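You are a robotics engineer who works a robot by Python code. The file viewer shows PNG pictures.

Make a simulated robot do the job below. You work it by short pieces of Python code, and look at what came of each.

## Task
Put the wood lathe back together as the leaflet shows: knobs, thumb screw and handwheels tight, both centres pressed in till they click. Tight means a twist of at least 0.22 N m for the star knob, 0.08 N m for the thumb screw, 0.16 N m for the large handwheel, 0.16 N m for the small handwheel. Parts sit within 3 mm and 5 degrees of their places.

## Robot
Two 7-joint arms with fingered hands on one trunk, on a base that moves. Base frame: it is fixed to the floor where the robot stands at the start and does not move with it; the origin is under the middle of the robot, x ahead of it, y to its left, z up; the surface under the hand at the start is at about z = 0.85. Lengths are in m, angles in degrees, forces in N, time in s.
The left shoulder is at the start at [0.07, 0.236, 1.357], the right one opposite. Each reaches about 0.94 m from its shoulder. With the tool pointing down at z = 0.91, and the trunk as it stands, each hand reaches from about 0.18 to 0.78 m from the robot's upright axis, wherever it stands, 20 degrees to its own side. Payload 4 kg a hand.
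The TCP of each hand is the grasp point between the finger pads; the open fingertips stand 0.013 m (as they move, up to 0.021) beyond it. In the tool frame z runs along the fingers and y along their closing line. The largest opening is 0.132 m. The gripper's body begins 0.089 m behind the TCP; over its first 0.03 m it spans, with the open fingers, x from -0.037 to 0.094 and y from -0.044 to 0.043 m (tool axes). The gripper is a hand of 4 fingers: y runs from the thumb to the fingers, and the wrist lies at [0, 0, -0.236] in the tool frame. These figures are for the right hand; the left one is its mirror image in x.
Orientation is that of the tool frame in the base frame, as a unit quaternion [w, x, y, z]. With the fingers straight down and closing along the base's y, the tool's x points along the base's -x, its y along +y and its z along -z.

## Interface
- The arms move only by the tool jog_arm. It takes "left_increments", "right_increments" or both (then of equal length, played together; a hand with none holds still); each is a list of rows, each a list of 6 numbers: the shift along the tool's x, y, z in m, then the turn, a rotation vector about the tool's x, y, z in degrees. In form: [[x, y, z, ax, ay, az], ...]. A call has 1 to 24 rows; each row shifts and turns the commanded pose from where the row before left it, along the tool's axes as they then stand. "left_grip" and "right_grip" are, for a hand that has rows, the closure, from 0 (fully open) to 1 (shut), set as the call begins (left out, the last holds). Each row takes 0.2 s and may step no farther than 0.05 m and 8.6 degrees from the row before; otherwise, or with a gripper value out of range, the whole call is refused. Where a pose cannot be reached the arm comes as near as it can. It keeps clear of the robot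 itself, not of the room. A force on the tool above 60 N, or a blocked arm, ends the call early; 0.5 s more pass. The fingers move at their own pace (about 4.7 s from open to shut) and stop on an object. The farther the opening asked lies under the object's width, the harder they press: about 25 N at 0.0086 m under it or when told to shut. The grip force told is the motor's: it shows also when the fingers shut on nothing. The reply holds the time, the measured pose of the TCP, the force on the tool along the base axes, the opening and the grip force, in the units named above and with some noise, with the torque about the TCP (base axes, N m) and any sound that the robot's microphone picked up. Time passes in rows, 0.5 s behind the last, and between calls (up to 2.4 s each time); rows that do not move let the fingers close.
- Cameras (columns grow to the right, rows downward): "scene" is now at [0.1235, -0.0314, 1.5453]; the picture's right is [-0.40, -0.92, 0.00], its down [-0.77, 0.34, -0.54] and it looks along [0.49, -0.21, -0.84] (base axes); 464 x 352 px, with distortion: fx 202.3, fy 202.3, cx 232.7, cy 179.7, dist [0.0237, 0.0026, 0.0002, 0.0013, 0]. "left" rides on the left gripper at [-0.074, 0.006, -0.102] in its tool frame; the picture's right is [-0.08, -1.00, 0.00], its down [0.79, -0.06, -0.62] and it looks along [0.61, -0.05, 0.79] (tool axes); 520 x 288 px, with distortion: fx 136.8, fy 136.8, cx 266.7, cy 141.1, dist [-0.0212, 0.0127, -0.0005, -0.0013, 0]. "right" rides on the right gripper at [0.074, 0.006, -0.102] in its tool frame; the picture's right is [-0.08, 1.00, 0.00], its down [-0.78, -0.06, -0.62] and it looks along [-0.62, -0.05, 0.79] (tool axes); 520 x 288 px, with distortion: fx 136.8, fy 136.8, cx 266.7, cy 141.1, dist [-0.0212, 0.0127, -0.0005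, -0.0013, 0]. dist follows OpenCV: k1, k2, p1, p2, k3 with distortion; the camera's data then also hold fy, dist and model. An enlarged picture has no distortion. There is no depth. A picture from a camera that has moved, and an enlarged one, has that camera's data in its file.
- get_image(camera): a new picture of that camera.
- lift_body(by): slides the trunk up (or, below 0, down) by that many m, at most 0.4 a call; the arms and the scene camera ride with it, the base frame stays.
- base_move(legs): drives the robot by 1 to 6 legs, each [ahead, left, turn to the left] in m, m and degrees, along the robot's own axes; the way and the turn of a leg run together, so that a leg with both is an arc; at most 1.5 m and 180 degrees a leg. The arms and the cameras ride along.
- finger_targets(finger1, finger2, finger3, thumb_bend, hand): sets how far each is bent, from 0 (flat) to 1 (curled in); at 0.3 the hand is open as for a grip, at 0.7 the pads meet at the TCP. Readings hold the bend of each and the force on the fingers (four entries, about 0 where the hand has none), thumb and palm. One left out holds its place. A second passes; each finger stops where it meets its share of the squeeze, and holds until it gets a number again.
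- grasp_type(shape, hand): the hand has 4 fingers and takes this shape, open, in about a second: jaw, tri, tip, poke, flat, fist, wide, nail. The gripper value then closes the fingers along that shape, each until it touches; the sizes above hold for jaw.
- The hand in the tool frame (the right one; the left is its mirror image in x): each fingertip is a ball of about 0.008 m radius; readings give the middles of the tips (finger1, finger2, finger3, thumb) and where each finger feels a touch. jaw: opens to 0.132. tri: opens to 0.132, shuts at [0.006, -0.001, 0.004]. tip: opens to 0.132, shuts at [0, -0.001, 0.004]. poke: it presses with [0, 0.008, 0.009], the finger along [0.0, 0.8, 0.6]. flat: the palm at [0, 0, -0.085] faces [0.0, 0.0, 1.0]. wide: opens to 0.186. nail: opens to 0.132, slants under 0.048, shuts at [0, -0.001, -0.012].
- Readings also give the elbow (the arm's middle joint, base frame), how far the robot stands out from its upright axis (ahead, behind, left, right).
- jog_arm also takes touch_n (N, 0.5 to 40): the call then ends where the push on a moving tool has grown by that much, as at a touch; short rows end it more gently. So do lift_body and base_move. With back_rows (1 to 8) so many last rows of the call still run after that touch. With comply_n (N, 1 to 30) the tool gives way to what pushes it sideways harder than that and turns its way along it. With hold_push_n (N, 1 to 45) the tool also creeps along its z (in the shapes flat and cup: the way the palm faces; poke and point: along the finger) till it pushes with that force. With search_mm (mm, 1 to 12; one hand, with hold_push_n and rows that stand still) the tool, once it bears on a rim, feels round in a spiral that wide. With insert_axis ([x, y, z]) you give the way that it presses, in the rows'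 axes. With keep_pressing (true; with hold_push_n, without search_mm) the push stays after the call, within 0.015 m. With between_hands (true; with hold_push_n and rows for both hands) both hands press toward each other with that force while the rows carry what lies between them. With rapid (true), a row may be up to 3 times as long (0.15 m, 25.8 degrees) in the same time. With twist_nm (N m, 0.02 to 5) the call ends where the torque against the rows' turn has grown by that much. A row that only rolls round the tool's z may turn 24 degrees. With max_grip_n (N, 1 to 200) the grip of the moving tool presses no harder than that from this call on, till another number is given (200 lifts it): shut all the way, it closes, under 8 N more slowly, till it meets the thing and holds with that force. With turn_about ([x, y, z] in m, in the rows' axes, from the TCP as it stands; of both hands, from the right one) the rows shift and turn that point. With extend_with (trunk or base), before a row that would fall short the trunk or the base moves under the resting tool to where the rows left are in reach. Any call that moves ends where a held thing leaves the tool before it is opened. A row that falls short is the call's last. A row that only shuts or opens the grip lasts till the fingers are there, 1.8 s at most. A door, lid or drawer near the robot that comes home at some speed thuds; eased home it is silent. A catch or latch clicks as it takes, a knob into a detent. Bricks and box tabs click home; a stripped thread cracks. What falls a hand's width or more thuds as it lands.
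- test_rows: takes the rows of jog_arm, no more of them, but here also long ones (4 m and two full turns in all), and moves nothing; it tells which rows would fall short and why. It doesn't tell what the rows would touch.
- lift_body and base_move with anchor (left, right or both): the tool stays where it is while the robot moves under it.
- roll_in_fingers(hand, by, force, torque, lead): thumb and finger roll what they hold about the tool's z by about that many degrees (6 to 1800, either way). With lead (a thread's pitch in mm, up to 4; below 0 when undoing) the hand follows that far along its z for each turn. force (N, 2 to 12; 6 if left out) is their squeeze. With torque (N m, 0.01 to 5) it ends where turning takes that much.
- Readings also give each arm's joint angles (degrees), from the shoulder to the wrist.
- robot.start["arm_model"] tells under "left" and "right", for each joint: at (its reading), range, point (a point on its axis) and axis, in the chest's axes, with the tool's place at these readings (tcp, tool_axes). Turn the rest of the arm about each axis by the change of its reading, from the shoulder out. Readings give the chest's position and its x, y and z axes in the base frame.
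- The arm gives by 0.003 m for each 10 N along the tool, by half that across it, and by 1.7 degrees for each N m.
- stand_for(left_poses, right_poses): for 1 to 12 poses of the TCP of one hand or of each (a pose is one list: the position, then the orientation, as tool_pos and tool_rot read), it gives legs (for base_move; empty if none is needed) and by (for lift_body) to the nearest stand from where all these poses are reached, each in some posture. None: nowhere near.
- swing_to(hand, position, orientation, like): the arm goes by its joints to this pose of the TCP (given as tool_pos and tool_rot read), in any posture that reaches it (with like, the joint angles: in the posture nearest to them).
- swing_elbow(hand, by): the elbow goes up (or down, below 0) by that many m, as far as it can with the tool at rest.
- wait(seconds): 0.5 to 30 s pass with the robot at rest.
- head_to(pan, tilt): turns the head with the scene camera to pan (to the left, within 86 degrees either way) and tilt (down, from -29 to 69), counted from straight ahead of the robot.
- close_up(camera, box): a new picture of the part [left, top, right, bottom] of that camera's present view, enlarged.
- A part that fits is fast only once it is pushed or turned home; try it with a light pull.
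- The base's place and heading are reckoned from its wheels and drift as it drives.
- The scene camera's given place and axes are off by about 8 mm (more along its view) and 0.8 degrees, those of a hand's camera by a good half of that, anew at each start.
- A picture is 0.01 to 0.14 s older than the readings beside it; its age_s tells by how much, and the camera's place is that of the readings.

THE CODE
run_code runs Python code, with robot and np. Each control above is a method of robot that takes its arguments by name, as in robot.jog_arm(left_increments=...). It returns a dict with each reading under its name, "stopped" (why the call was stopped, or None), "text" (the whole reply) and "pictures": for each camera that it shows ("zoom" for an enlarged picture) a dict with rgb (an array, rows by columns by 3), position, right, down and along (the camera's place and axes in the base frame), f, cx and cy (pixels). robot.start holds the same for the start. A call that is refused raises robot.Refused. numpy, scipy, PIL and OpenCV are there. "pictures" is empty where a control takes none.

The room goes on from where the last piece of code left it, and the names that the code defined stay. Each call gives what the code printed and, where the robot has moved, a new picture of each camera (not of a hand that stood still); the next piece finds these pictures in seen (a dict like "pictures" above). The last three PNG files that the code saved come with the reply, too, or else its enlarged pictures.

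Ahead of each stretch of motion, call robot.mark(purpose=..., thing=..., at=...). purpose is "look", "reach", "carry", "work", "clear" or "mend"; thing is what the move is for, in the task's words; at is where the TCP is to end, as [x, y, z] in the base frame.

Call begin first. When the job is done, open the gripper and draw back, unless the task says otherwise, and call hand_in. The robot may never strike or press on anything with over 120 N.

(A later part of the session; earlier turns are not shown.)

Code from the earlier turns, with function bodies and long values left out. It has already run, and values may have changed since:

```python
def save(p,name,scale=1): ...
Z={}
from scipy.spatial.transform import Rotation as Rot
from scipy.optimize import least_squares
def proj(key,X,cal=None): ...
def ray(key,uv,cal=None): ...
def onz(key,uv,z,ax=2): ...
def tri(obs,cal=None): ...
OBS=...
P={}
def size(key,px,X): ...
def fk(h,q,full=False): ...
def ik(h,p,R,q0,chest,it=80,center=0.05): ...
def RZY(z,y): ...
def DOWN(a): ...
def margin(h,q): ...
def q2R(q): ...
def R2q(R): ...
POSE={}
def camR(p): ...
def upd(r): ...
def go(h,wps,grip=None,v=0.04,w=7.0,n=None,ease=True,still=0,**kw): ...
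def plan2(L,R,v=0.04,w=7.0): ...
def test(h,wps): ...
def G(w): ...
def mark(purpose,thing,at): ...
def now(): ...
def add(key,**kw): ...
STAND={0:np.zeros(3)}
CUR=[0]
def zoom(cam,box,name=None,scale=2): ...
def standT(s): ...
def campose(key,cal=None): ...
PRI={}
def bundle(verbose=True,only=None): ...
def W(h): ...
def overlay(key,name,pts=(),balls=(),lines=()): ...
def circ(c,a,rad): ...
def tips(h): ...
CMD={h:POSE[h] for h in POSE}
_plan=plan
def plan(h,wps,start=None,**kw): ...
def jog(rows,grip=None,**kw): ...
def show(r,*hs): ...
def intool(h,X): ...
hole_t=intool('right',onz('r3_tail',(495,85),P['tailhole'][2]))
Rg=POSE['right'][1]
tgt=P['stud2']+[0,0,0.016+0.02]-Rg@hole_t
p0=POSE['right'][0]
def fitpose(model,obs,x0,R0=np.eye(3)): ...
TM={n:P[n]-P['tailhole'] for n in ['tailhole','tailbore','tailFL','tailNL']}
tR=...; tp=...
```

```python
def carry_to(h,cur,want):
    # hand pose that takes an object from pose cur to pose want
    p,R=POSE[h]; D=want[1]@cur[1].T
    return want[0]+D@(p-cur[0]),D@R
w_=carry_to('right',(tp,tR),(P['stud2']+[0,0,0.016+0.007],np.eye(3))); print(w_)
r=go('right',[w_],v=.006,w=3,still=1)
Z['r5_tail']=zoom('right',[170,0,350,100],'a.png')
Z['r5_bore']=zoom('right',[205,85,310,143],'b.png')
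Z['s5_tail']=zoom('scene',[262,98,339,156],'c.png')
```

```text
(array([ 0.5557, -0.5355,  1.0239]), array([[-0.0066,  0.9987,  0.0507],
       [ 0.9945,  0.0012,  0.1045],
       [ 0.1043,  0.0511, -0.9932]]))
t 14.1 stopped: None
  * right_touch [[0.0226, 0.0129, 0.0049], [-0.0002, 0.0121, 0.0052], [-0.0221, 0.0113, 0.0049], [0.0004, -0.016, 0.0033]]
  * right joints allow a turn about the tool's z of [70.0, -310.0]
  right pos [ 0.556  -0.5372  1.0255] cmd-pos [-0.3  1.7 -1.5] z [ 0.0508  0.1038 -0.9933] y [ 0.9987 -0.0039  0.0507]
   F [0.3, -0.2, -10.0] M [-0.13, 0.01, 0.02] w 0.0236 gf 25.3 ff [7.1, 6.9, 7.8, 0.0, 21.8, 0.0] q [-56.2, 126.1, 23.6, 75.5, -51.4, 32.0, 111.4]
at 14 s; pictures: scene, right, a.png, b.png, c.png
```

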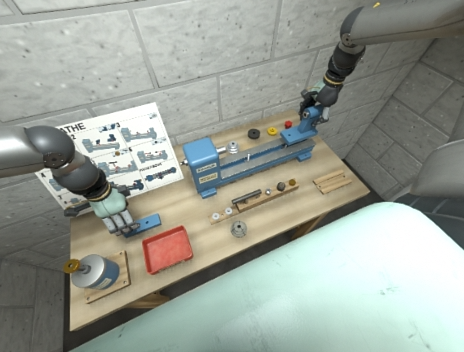

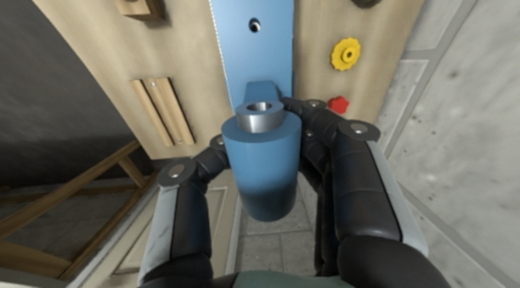

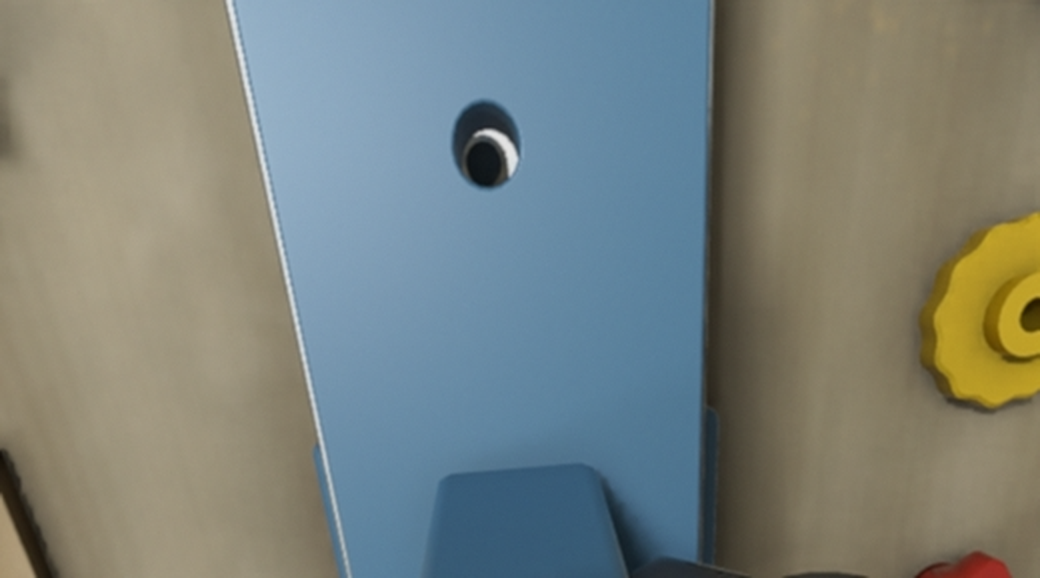

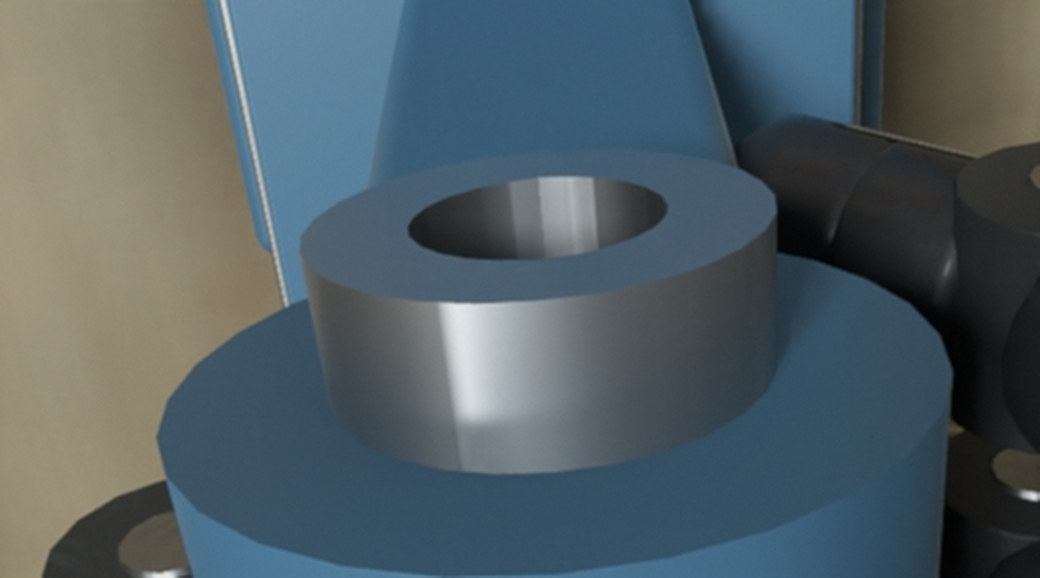

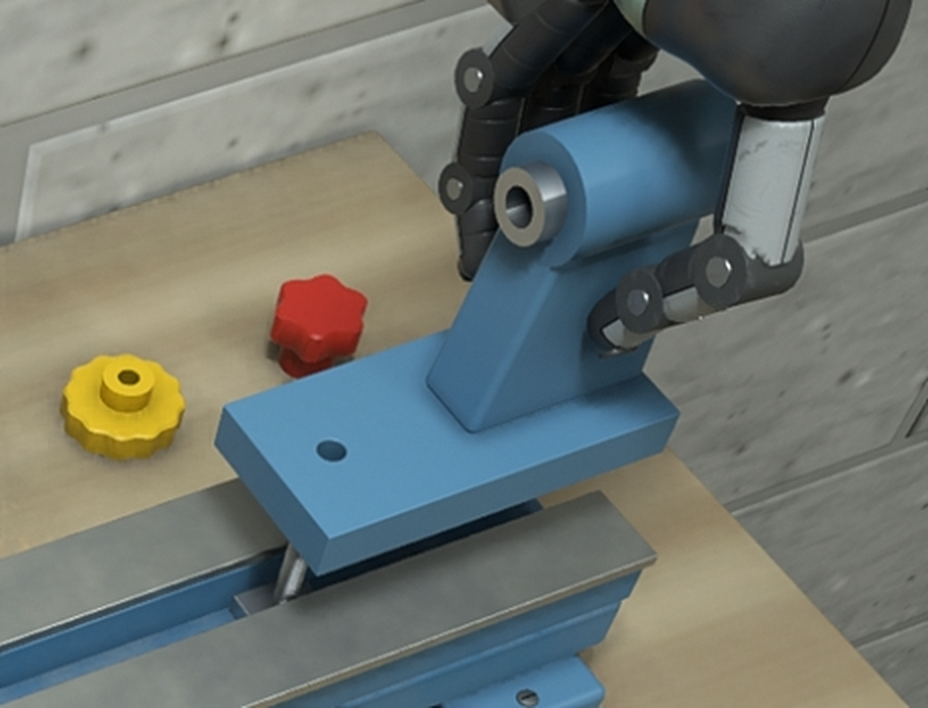

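```python
tp,tR=fitpose(TM,[('s5_tail','tailhole',(332,451)),('s5_tail','tailbore',(518,207)),('s5_tail','tailFL',(223,406)),('s5_tail','tailNL',(328,540)),('s5_tail','NR',(680,413)),('r5_tail','tailhole',(486,144)),('r5_bore','tailbore',(538,218))],P['stud2']+[0,0,.03])
st=onz('r5_tail',(485,162),P['stud2'][2]); print(st,P['stud2'], tp+tR@[0,0,-.016])
```

```text
res [ 1.5  0.   6.2  0.3  2.8 -0.4  4.7 -2.1 -1.4  0.8  0.2 -0.1  0.1 -0.5]
pos [ 0.555  -0.4571  0.9798] rot [ 0.4137 -0.1025  0.3693]
[ 0.5542 -0.4562  0.9583] [ 0.5546 -0.4559  0.9583] [ 0.555  -0.457   0.9638]
at 14 s; pictures: none, as the robot has not moved
```

```python
p,R=POSE['right']; Rz=Rot.from_rotvec([0,0,np.radians(-0.2)]).as_matrix()
t=p+[-0.001,0.0006,0]
r=go('right',[(t+[0,0,-0.004],Rz@CMD['right'][1]),(t+[0,0,-0.044],None)],v=.004,ease=False,touch_n=7)
Z['r6_tail']=zoom('right',[170,0,350,100],'a.png')
Z['s6_tail']=zoom('scene',[255,108,332,166],'c.png')
```

```text
t 17.1 stopped: stopped in row 11 (right hand): the force on the tool changed by as much as was asked; the commanded pose now lies on the row's line, as far along as the tool got
  * right_touch [[0.0227, 0.0132, 0.005], [0.0007, 0.0121, 0.0053], [-0.0232, 0.0115, 0.0047], [0.0007, -0.0165, 0.0027]]
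  * right joints allow a turn about the tool's z of [60.0, -320.0]
  * stopped in row 11 (right hand) the force on the tool changed by as much as was asked; the commanded pose now lies on the row's line, as far along as the tool got
  right pos [ 0.5551 -0.5382  0.9875] cmd-pos [0. 0. 0.] z [ 0.052   0.1051 -0.9931] y [ 0.9986 -0.0069  0.0516]
   F [0.6, 1.4, -6.4] M [-0.1, 0.0, 0.0] w 0.0235 gf 24.8 ff [7.4, 7.1, 8.1, 0.1, 22.4, 0.0] q [-61.9, 126.0, 24.8, 74.1, -47.2, 30.7, 112.5]
at 17 s; pictures: scene, right, a.png, c.png
```

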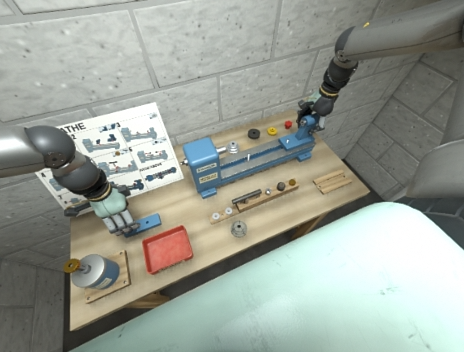

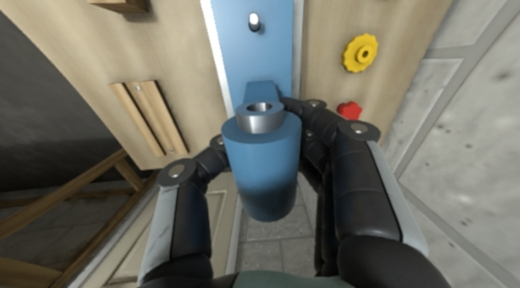

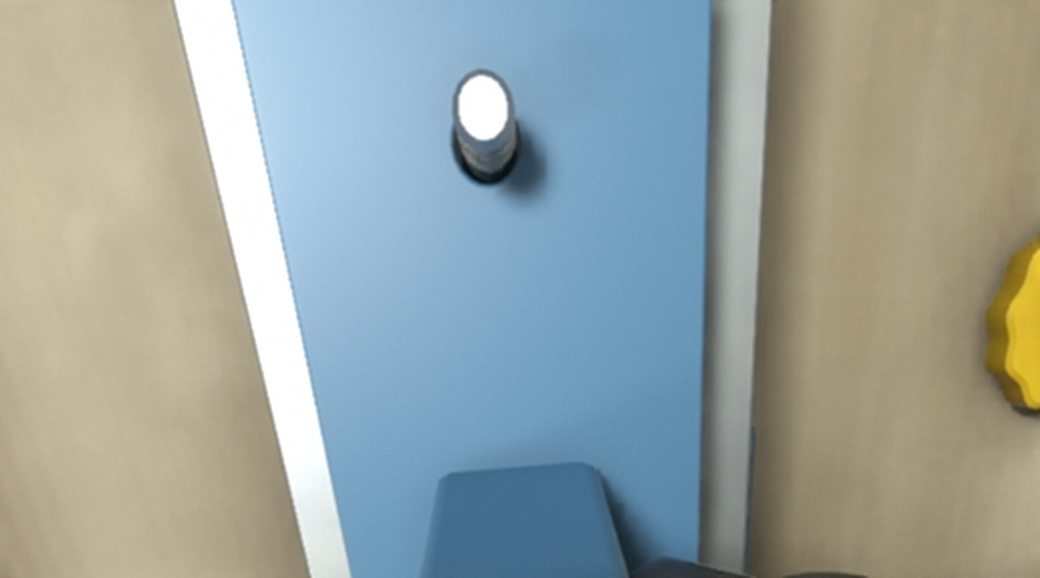

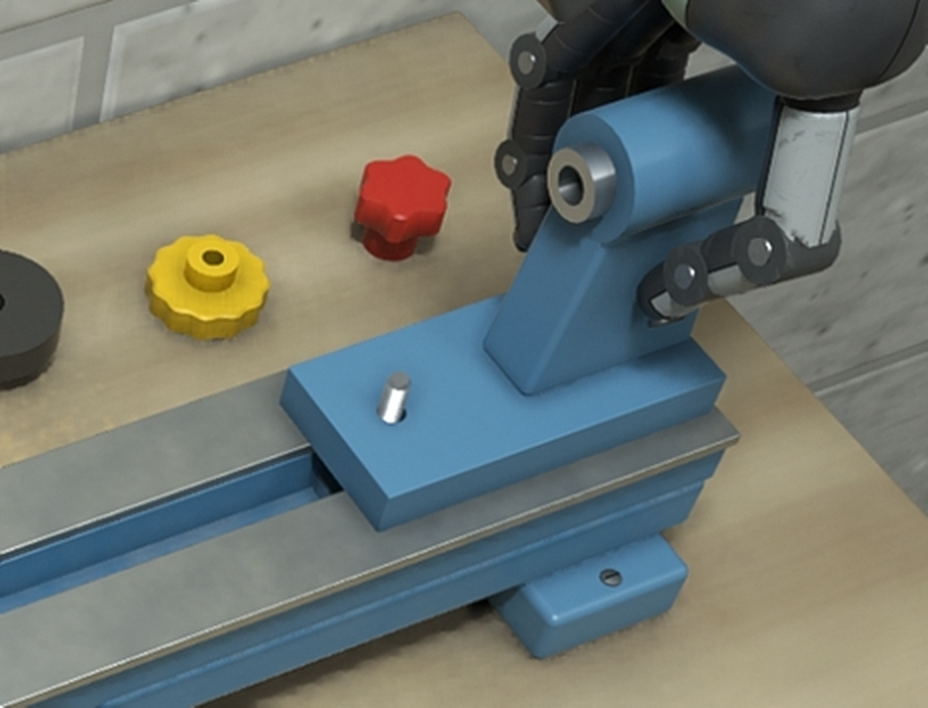

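```python
add('r6_tail',stud2=(483,106)); add('s6_tail',stud2=(399,381),yellow=(212,257),red2=(406,186),bedNN=(739,434),footR=(610,577))
bundle(only=['stud2','bhole','bpost','bFR','bNR','bNL','bFL','peg1'],verbose=False)
bc=(P['bFR']+P['bNR']+P['bNL']+P['bFL'])/4; bd=(P['bNL']+P['bFL']-P['bFR']-P['bNR']); byaw=np.degrees(np.arctan2(bd[1],bd[0])); bd/=np.linalg.norm(bd); print(bc,byaw)
gp=bc+bd*0.0105; gp[0]-=0.001
mark('clear','tailstock',[.46,-.3,1.13])
r=jog({'right':np.zeros((1,6))},{'right':G(.06)})
mark('reach','tool rest holder',[gp[0],gp[1],.866])
p=CMD['right'][0]
r=jog(plan2([([gp[0],gp[1],.885],DOWN(byaw+90))],[(p+[0,0,0.05],None),(p+[0,0.005,0.10],DOWN(0)),([.46,-.3,1.13],DOWN(0))],v=.035))
r=go('left',[([gp[0],gp[1],.8655],None)],grip=G(.06),v=.005,ease=False,touch_n=3)
Z['l7_tips']=zoom('left',[175,55,355,175],'a.png')
Z['s7_b']=zoom('scene',[95,190,172,248],'b.png')
```

```text
scene [-7.3  2.3 -7.4] [0.33 0.23 0.48]
right [0.6 0.2 9.4] [-0.08  0.13 -0.27]
left [1.4 1.6 7. ] [ 0.22 -0.09  0.5 ]
peg1 [ 0.4052 -0.0823  0.8705] [0.5, 0.6, 0.7, 0.9]
bhole [0.4833 0.1463 0.8679] [1.2, 0.3, 1.5]
bpost [0.4842 0.2081 0.9086] [0.7, 0.7, 0.4]
bFR [0.5033 0.1043 0.8678] [1.1, 0.5, 0.6]
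bNR [0.4619 0.1048 0.8678] [1.1, 0.4, 0.4]
bNL [0.4637 0.2258 0.8679] [2.3, 0.6, 0.8]
stud2 [ 0.5544 -0.4562  0.9569] [1.2, 0.7, 0.8, 0.1, 0.8]
bFL [0.5052 0.2255 0.8678] [1.6, 1.8]
[0.4835 0.1651 0.8678] 89.09193419061651
t 18.8 stopped: None
  * right_mean force [0.11, 0.4, -0.6]
  * right joints allow a turn about the tool's z of [60.0, -320.0]
  right pos [ 0.5533 -0.5381  0.9865] cmd-pos [ 1.8 -0.2  1.1] z [ 0.0528  0.1081 -0.9927] y [ 0.9986 -0.007   0.0523]
   F [0.2, 0.7, -0.1] M [0.03, -0.02, -0.01] w 0.0588 gf 0.1 ff [0.0, 0.0, 0.0, 0.1, 0.1, 0.0] q [-62.1, 126.0, 24.9, 73.8, -47.0, 31.0, 112.4]
t 22.5 stopped: None
  * left joints allow a turn about the tool's z of [160.0, -200.0]
  * right joints allow a turn about the tool's z of [20.0, -330.0]
  left pos [0.4833 0.1773 0.8838] cmd-pos [-0.6 -1.7  1.2] z [ 0.0026 -0.0003 -1.    ] y [-0.9999  0.0128 -0.0026]
   F [1.1, 0.3, 0.5] M [-0.03, 0.01, -0.01] w 0.0699 gf 0.1 ff [0.1, 0.1, 0.0, 0.0, 0.1, 0.0] q [92.0, 31.6, -123.0, 102.1, -58.2, -5.1, -22.1]
  right pos [ 0.4593 -0.2981  1.1292] cmd-pos [ 0.7 -1.9  0.8] z [-0.0024  0.0022 -1.    ] y [ 1.     -0.0043 -0.0025]
   F [0.0, 0.5, 0.0] M [0.0, -0.03, -0.03] w 0.0592 gf 0.0 ff [0.0, 0.0, 0.1, 0.0, 0.0, 0.1] q [-38.8, 133.0, 38.0, 120.3, -64.9, 22.9, 153.2]
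t 23.7 stopped: None
  * left_touch [None, None, [0.0237, 0.0394, 0.0151], None]
  * left joints allow a turn about the tool's z of [160.0, -200.0]
  left pos [0.4821 0.1756 0.865 ] cmd-pos [0.6 0.  0.5] z [ 0.0001  0.0001 -1.    ] y [-0.9999  0.0129 -0.0001]
   F [0.1, 0.7, 1.1] M [-0.03, 0.02, 0.0] w 0.0596 gf 0.1 ff [0.0, 0.2, 0.6, 0.0, 0.0, 0.1] q [89.6, 30.7, -123.5, 99.8, -56.6, -6.0, -23.2]
at 24 s; pictures: scene, right, left, a.png, b.png
```

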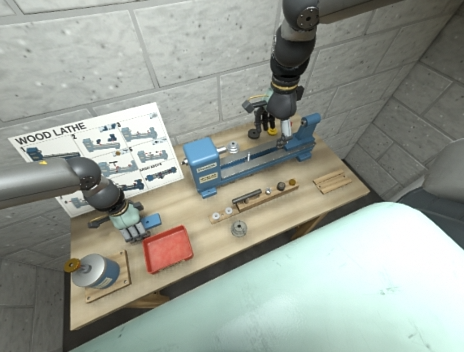

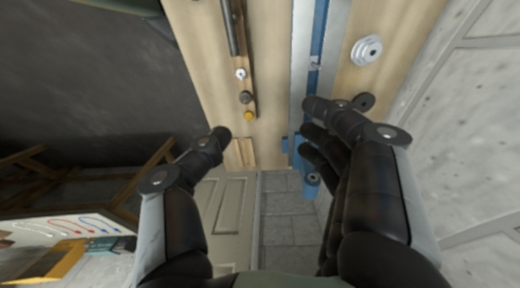

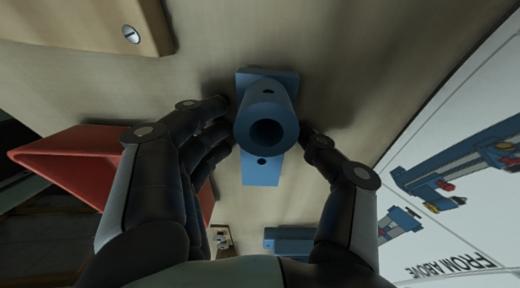

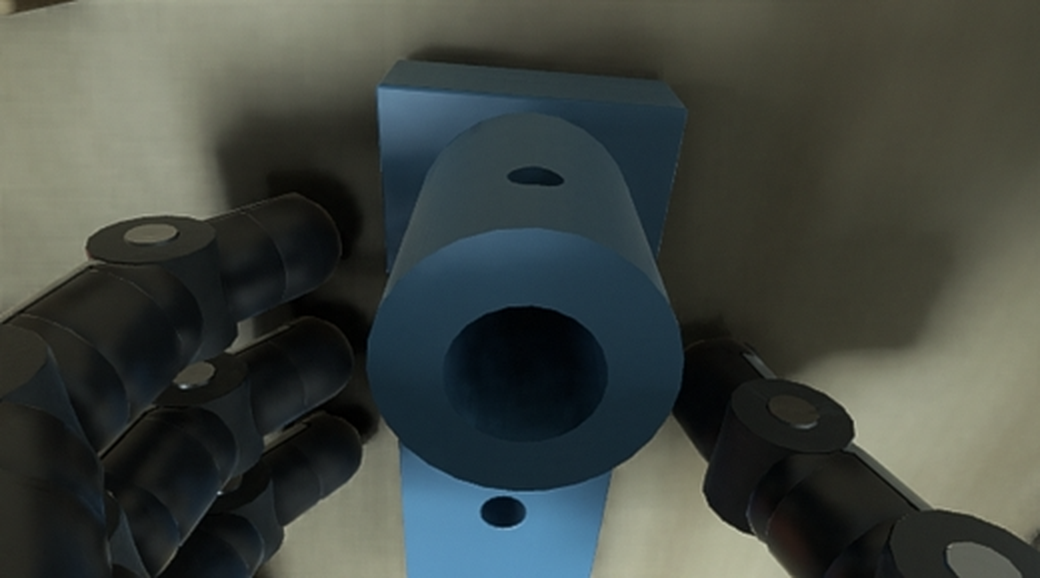

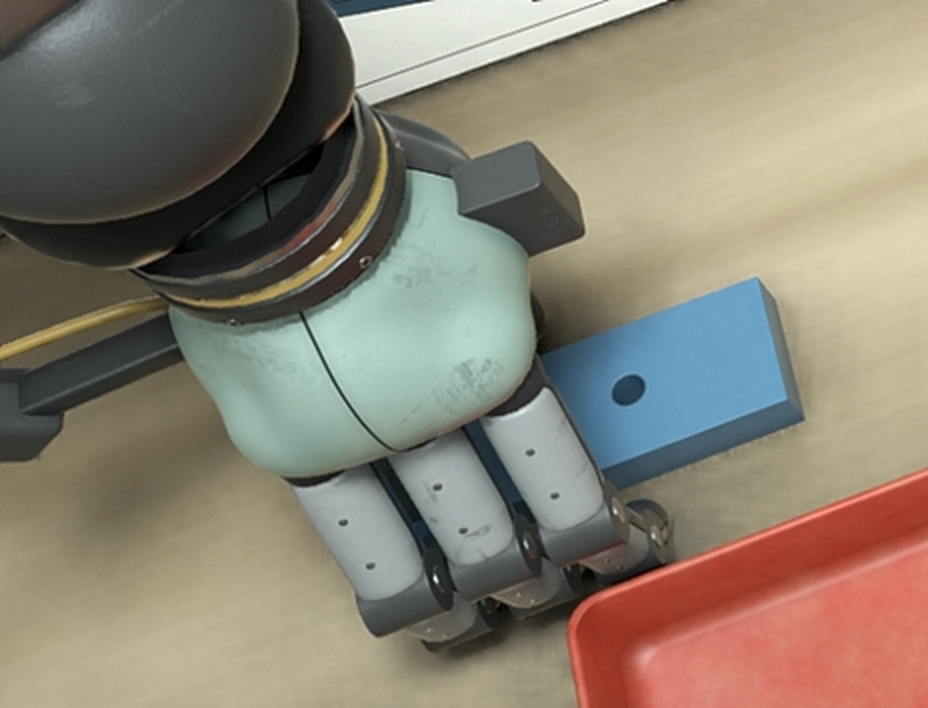

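```python
add('l7_tips',bhole=(503,512),bpost=(525,373),bNL=(378,86),bFL=(688,108),bNLb=(397,61),bFLb=(667,80)); add('s_banjo',bNLb=(262,519)); add('l2_banjo',bNLb=(420,32),bFLb=(622,49))
add('s7_b',bhole=(628,389),bFR=(757,277),bNR=(788,398))
Z['r7_rack']=zoom('right',[205,50,335,125],'b.png')
r=jog({'left':np.array([[0,0,-0.0007,0,0,0],[0]*6])},{'left':1.0})
print(r['left_fingertips'])
mark('carry','tool rest holder',[.525,-.283,.94])
p=CMD['left'][0]
r=go('left',[(p+[0.002,0,0.04],None),(p+[-0.01,0,0.10],None)],v=.025)
Z['l8_tips']=zoom('left',[175,55,355,175],'a.png')
```

```text
t 25.4 stopped: None
  * left_touch [[-0.0236, 0.021, 0.0049], [0.0002, 0.021, 0.0052], [0.0231, 0.021, 0.0051], [-0.0005, -0.0213, 0.003]]
  * left joints allow a turn about the tool's z of [160.0, -200.0]
  left pos [0.4825 0.1756 0.8649] cmd-pos [0.2 0.  1.3] z [ 0.0002  0.0002 -1.    ] y [-0.9999  0.0125 -0.0002]
   F [0.4, -0.3, -0.8] M [0.02, 0.03, 0.06] w 0.0363 gf 25.3 ff [8.2, 8.2, 7.5, 0.0, 24.1, 0.0] q [89.6, 30.7, -123.5, 99.8, -56.6, -6.0, -23.2]
[[-0.0226, 0.0255, 0.0048], [0.0009, 0.0259, 0.0057], [0.0229, 0.0258, 0.0055], [-0.0002, -0.0275, 0.0033]]
t 26.9 stopped: None
  * left_touch [[-0.0232, 0.0212, 0.0047], [-0.0002, 0.0204, 0.005], [0.0231, 0.0219, 0.0055], [0.0003, -0.0208, 0.0025]]
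  * left joints allow a turn about the tool's z of [160.0, -190.0]
  left pos [0.4737 0.1766 0.9662] cmd-pos [-1. -1.  0.] z [ 0.0018  0.0015 -1.    ] y [-0.9999  0.0128 -0.0018]
   F [0.1, -0.2, -3.2] M [0.01, -0.02, -0.02] w 0.0356 gf 25.2 ff [8.2, 8.3, 7.7, 0.0, 23.9, 0.0] q [101.1, 35.3, -119.3, 111.5, -65.5, 0.0, -16.8]
at 27 s; pictures: scene, left, b.png, a.png
```

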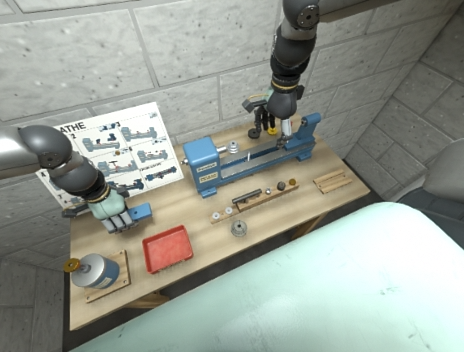

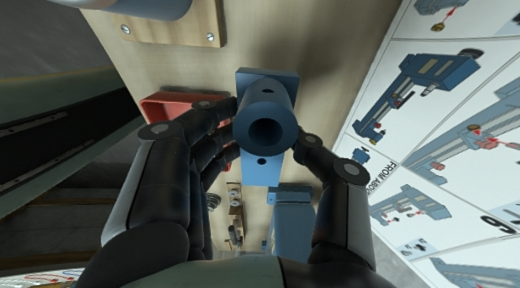

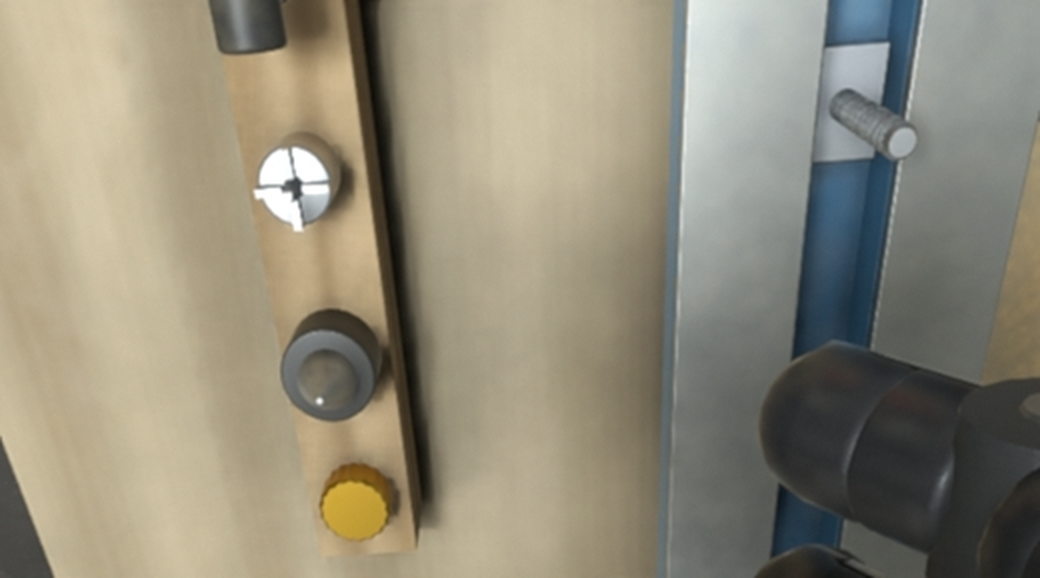

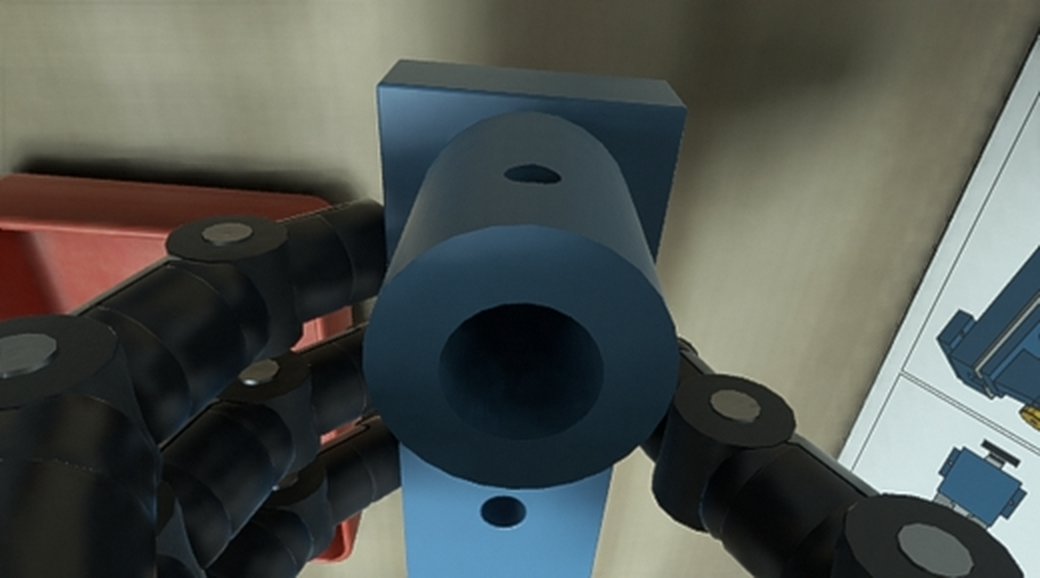

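```python
add('r7_rack',stud1=(902,141),livetip=(319,401),thumbtop=(355,510),rackRF=(416,549),rackRN=(322,556))
PRI[('bNLb',2)]=(0.850,0.0005);PRI[('bFLb',2)]=(0.850,0.0005)
bundle(only=['stud1','stud2','bhole','bpost','bNL','bNLb','bedNN','peg1'],verbose=False)
bd=(P['bNL']+P['bFL']-P['bFR']-P['bNR']); byaw=np.arctan2(bd[1],bd[0]); Rb=Rot.from_rotvec([0,0,np.pi-byaw]).as_matrix()
BM={n:Rb@(P[n]-P['bhole']) for n in ['bhole','bpost','bNL','bFL','bNR','bFR','bNLb','bFLb']}; print(BM)
th=onz('l7_tips',(535,176),P['bpost'][1]+0.0163,1); BM['th']=Rb@(th-P['bhole']); print(BM['th'])
bp,bR=fitpose(BM,[('l8_tips',n,uv) for n,uv in dict(bhole=(503,512),bpost=(521,371),bNL=(377,85),bFL=(687,107),bNLb=(398,60),bFLb=(667,80)).items()],P['bhole']+[0,0,.1],Rb.T)
p,R=POSE['left']; B_t=(intool('left',bp),R.T@bR)
test('left',[([.44,.12,1.08],DOWN(215)),([.455,-.05,1.105],DOWN(270))])
```

```text
scene [-6.8  2.6 -6.6] [0.31 0.21 0.41]
right [ 0.6 -0.1  9.9] [-0.06  0.21 -0.33]
left [2.3 0.6 6.9] [ 0.07 -0.11  0.43]
peg1 [ 0.4047 -0.0826  0.8706] [0.5, 0.6, 0.5, 0.8]
bhole [0.4826 0.1458 0.8674] [1.1, 0.4, 1.0, 0.7, 0.5]
bpost [0.4836 0.2079 0.9072] [0.7, 0.8, 1.5, 0.6]
bNL [0.4632 0.2254 0.8673] [1.8, 1.0, 1.0, 0.6]
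stud1 [ 0.555  -0.283   0.9565] [1.0, 0.5, 0.7, 0.9, 0.6]
stud2 [ 0.5545 -0.4561  0.9564] [1.2, 0.5, 1.0, 0.2, 0.7]
bedNN [ 0.5092 -0.5717  0.9241] [1.1, 1.9, 1.5, 1.7, 0.9]
bNLb [0.4631 0.2255 0.85  ] [0.2, 0.4, 0.5]
{'bhole': array([0., 0., 0.]), 'bpost': array([-0.062 ,  0.    ,  0.0398]), 'bNL': array([-0.0792, -0.0207, -0.0002]), 'bFL': array([-0.0795,  0.0208, -0.0002]), 'bNR': array([ 0.0419, -0.0206, -0.0002]), 'bFR': array([ 0.0416,  0.0207, -0.0002]), 'bNLb': array([-0.0793, -0.0207, -0.0174]), 'bFLb': array([-0.0797,  0.0211, -0.0174])}
[-0.0783 -0.0002  0.0289]
res [-0.1 -0.1  0.1 -0.1 -0.  -0.2 -0.2  0.3 -0.3  0.4  0.7 -0.3]
pos [0.4733 0.1462 0.9688] rot [-0.1963 -0.5616 -0.0364]
left every row is in reach
left fingertips at the last pose, as now bent (base frame): [[0.43, -0.075, 1.1], [0.453, -0.075, 1.1], [0.476, -0.075, 1.1], [0.454, -0.022, 1.102]]
at 27 s; pictures: scene
```

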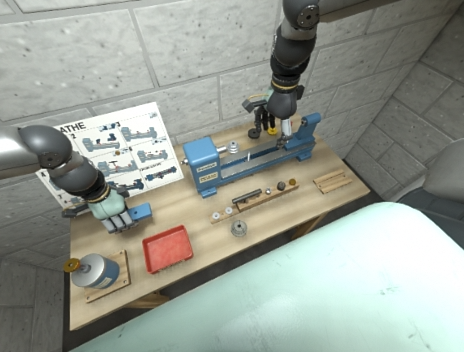

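```python
r=go('left',[([.44,.12,1.08],DOWN(215)),([.455,-.05,1.11],DOWN(270))],v=.03)
old={h:(POSE[h],CMD[h]) for h in POSE}
r=robot.base_move(legs=[[0.06,-0.2,0]]); upd(r); CMD.update(POSE); show(r,'left','right'); print(r['robot x, y, heading'],r['chest position'],r['stands out'])
CUR[0]=1; STAND[1]=np.zeros(3)
Z['l9_a']=zoom('left',[175,20,355,140],'a.png')
```

```text
t 30.3 stopped: None
  * left_touch [[-0.0232, 0.0205, 0.0054], [0.0004, 0.0212, 0.005], [0.0224, 0.0212, 0.0054], [0.0, -0.0204, 0.0032]]
  * left joints allow a turn about the tool's z of [270.0, -80.0]
  left pos [ 0.4556 -0.0495  1.1097] cmd-pos [-0.6 -0.5  0.3] z [ 0.0018 -0.0035 -1.    ] y [-0.     -1.      0.0035]
   F [0.3, -0.2, -2.8] M [0.01, 0.01, -0.04] w 0.0356 gf 25.5 ff [8.1, 8.2, 7.6, 0.0, 23.9, 0.0] q [116.2, 3.3, -108.0, 100.8, -68.9, 22.3, 97.5]
t 32.5 stopped: None
  * left_touch [[-0.0232, 0.0217, 0.0042], [-0.0003, 0.0209, 0.0052], [0.0235, 0.0209, 0.0049], [-0.0003, -0.0206, 0.0021]]
  left pos [ 0.5148 -0.2538  1.1099] cmd-pos [0. 0. 0.] z [ 0.0012 -0.0016 -1.    ] y [-0.0035 -1.      0.0015]
   F [0.1, -0.9, -2.4] M [0.0, 0.0, -0.02] w 0.0356 gf 25.2 ff [8.2, 8.2, 7.6, 0.0, 23.8, 0.0] q [116.1, 3.2, -108.0, 100.8, -68.9, 22.2, 97.5]
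  right pos [ 0.5188 -0.5041  1.127 ] cmd-pos [0. 0. 0.] z [-0.0052  0.0046 -1.    ] y [ 1.     -0.0055 -0.0052]
   F [-0.8, 0.2, -1.1] M [-0.01, 0.0, 0.0] w 0.0592 gf 0.0 ff [0.0, 0.0, 0.0, 0.0, 0.1, 0.0] q [-38.8, 133.1, 38.1, 120.3, -64.9, 22.9, 153.2]
[0.0613, -0.2049, 0.1] [0.0655, -0.2049, 1.3572] [0.53, 0.288, 0.299, 0.564]
at 32 s; pictures: scene, right, left, a.png
```

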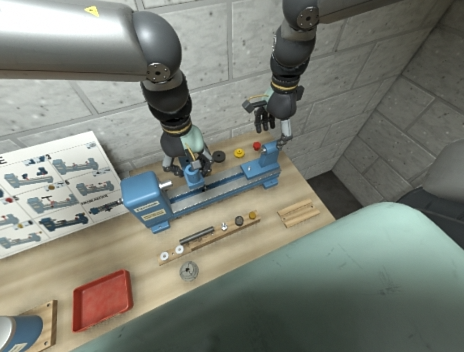

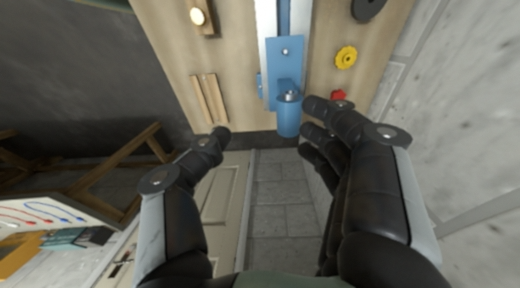

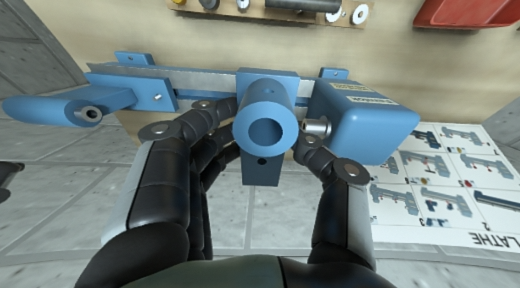

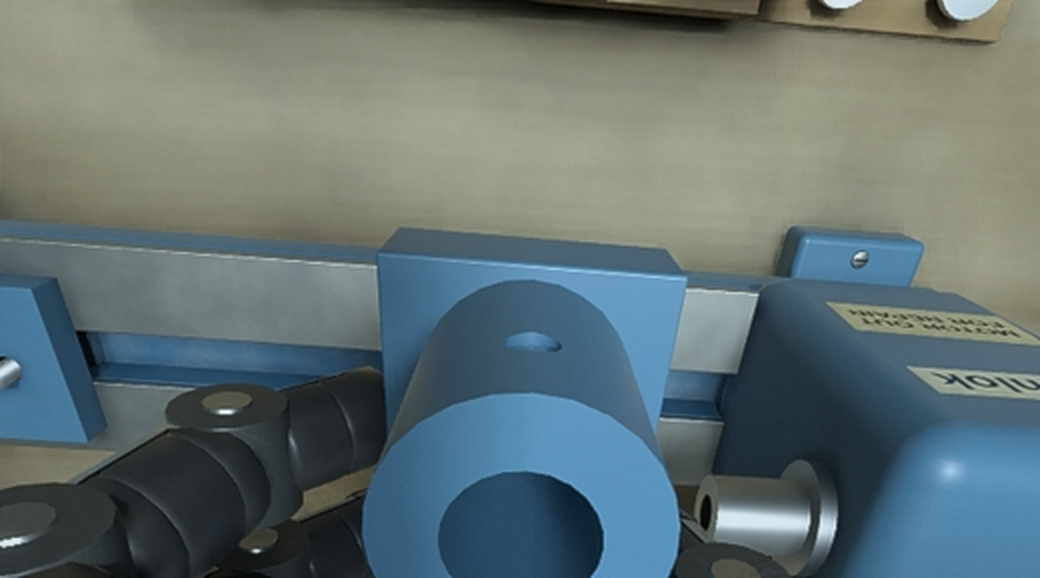

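```python
Z['l9_b']=zoom('left',[60,45,200,135],'a.png')
Z['s9_a']=zoom('scene',[145,205,222,263],'b.png')
Z['s9_b']=zoom('scene',[195,138,285,206],'c.png')
```

```text
at 32 s; pictures: a.png, b.png, c.png
```

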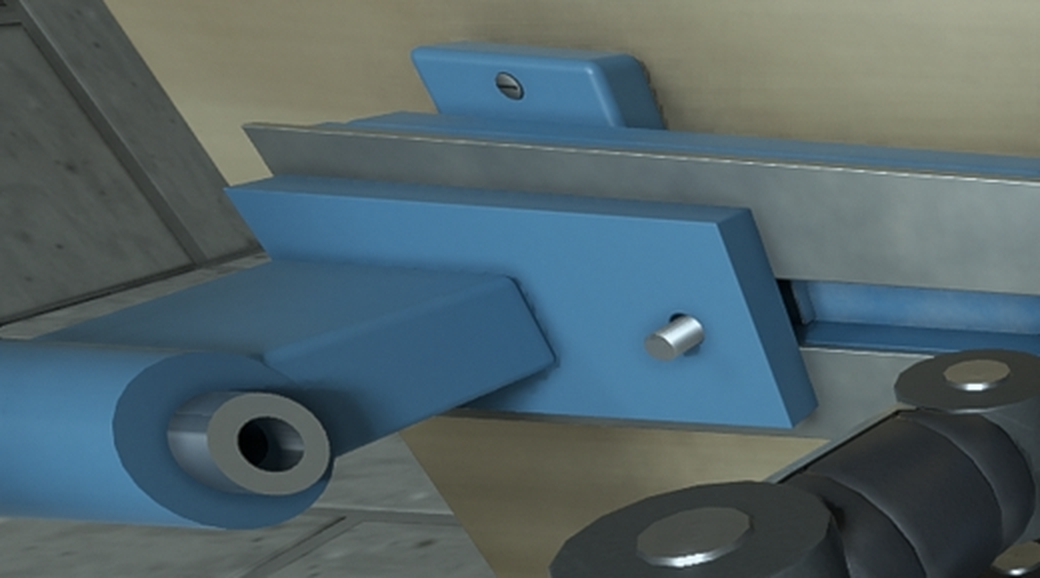

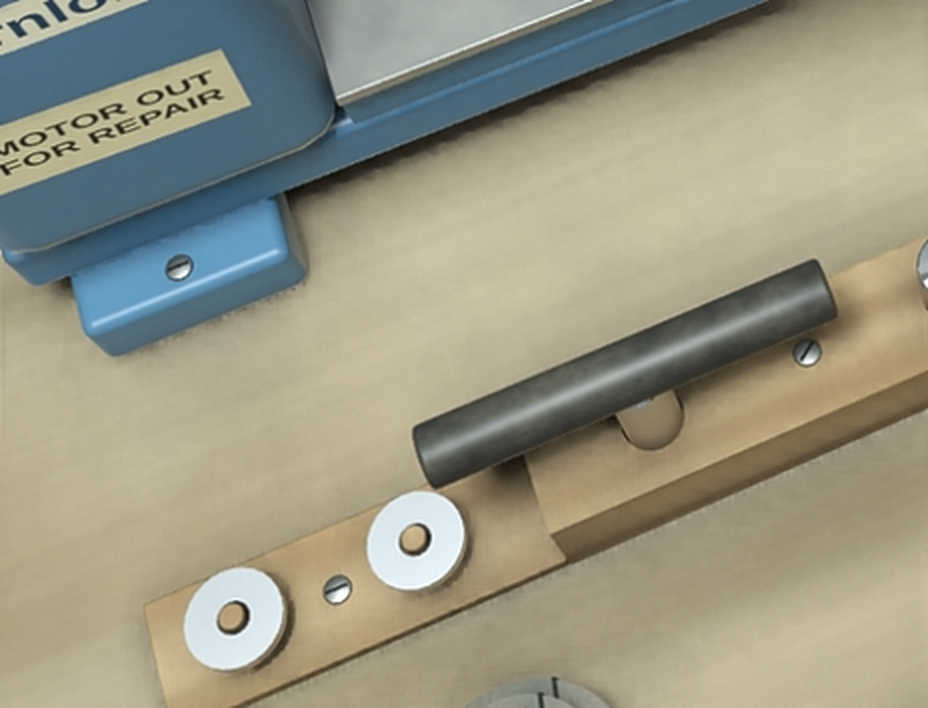

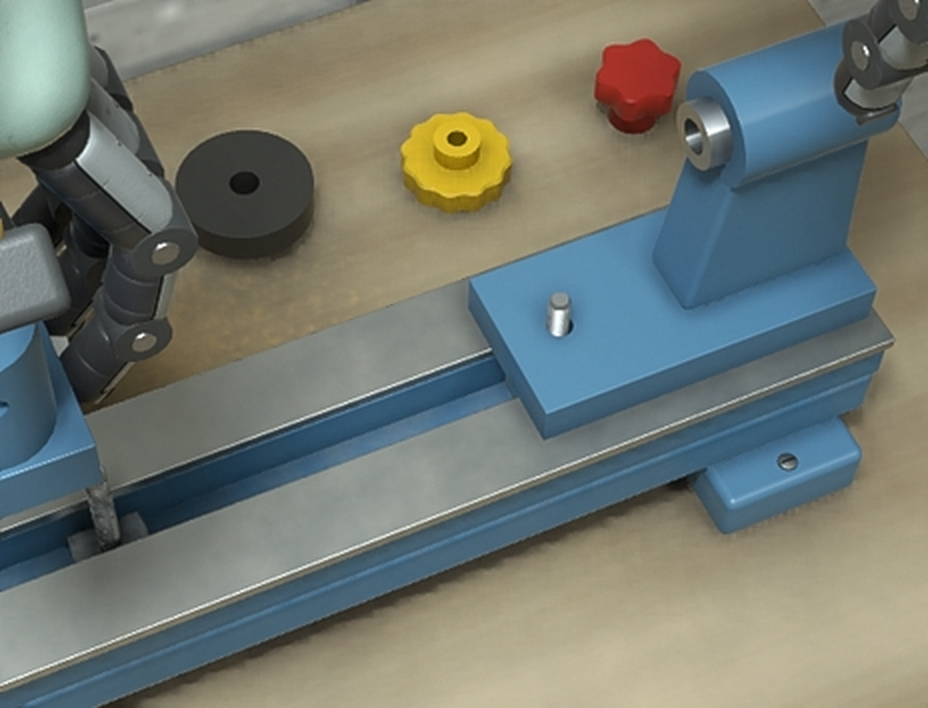

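```python
Z['r9_a']=zoom('right',[240,32,375,107],'a.png')
Z['s9_c']=zoom('scene',[105,160,182,218],'b.png')
Z['l9_c']=zoom('left',[390,145,520,250],'c.png')
```

```text
at 32 s; pictures: a.png, b.png, c.png
```

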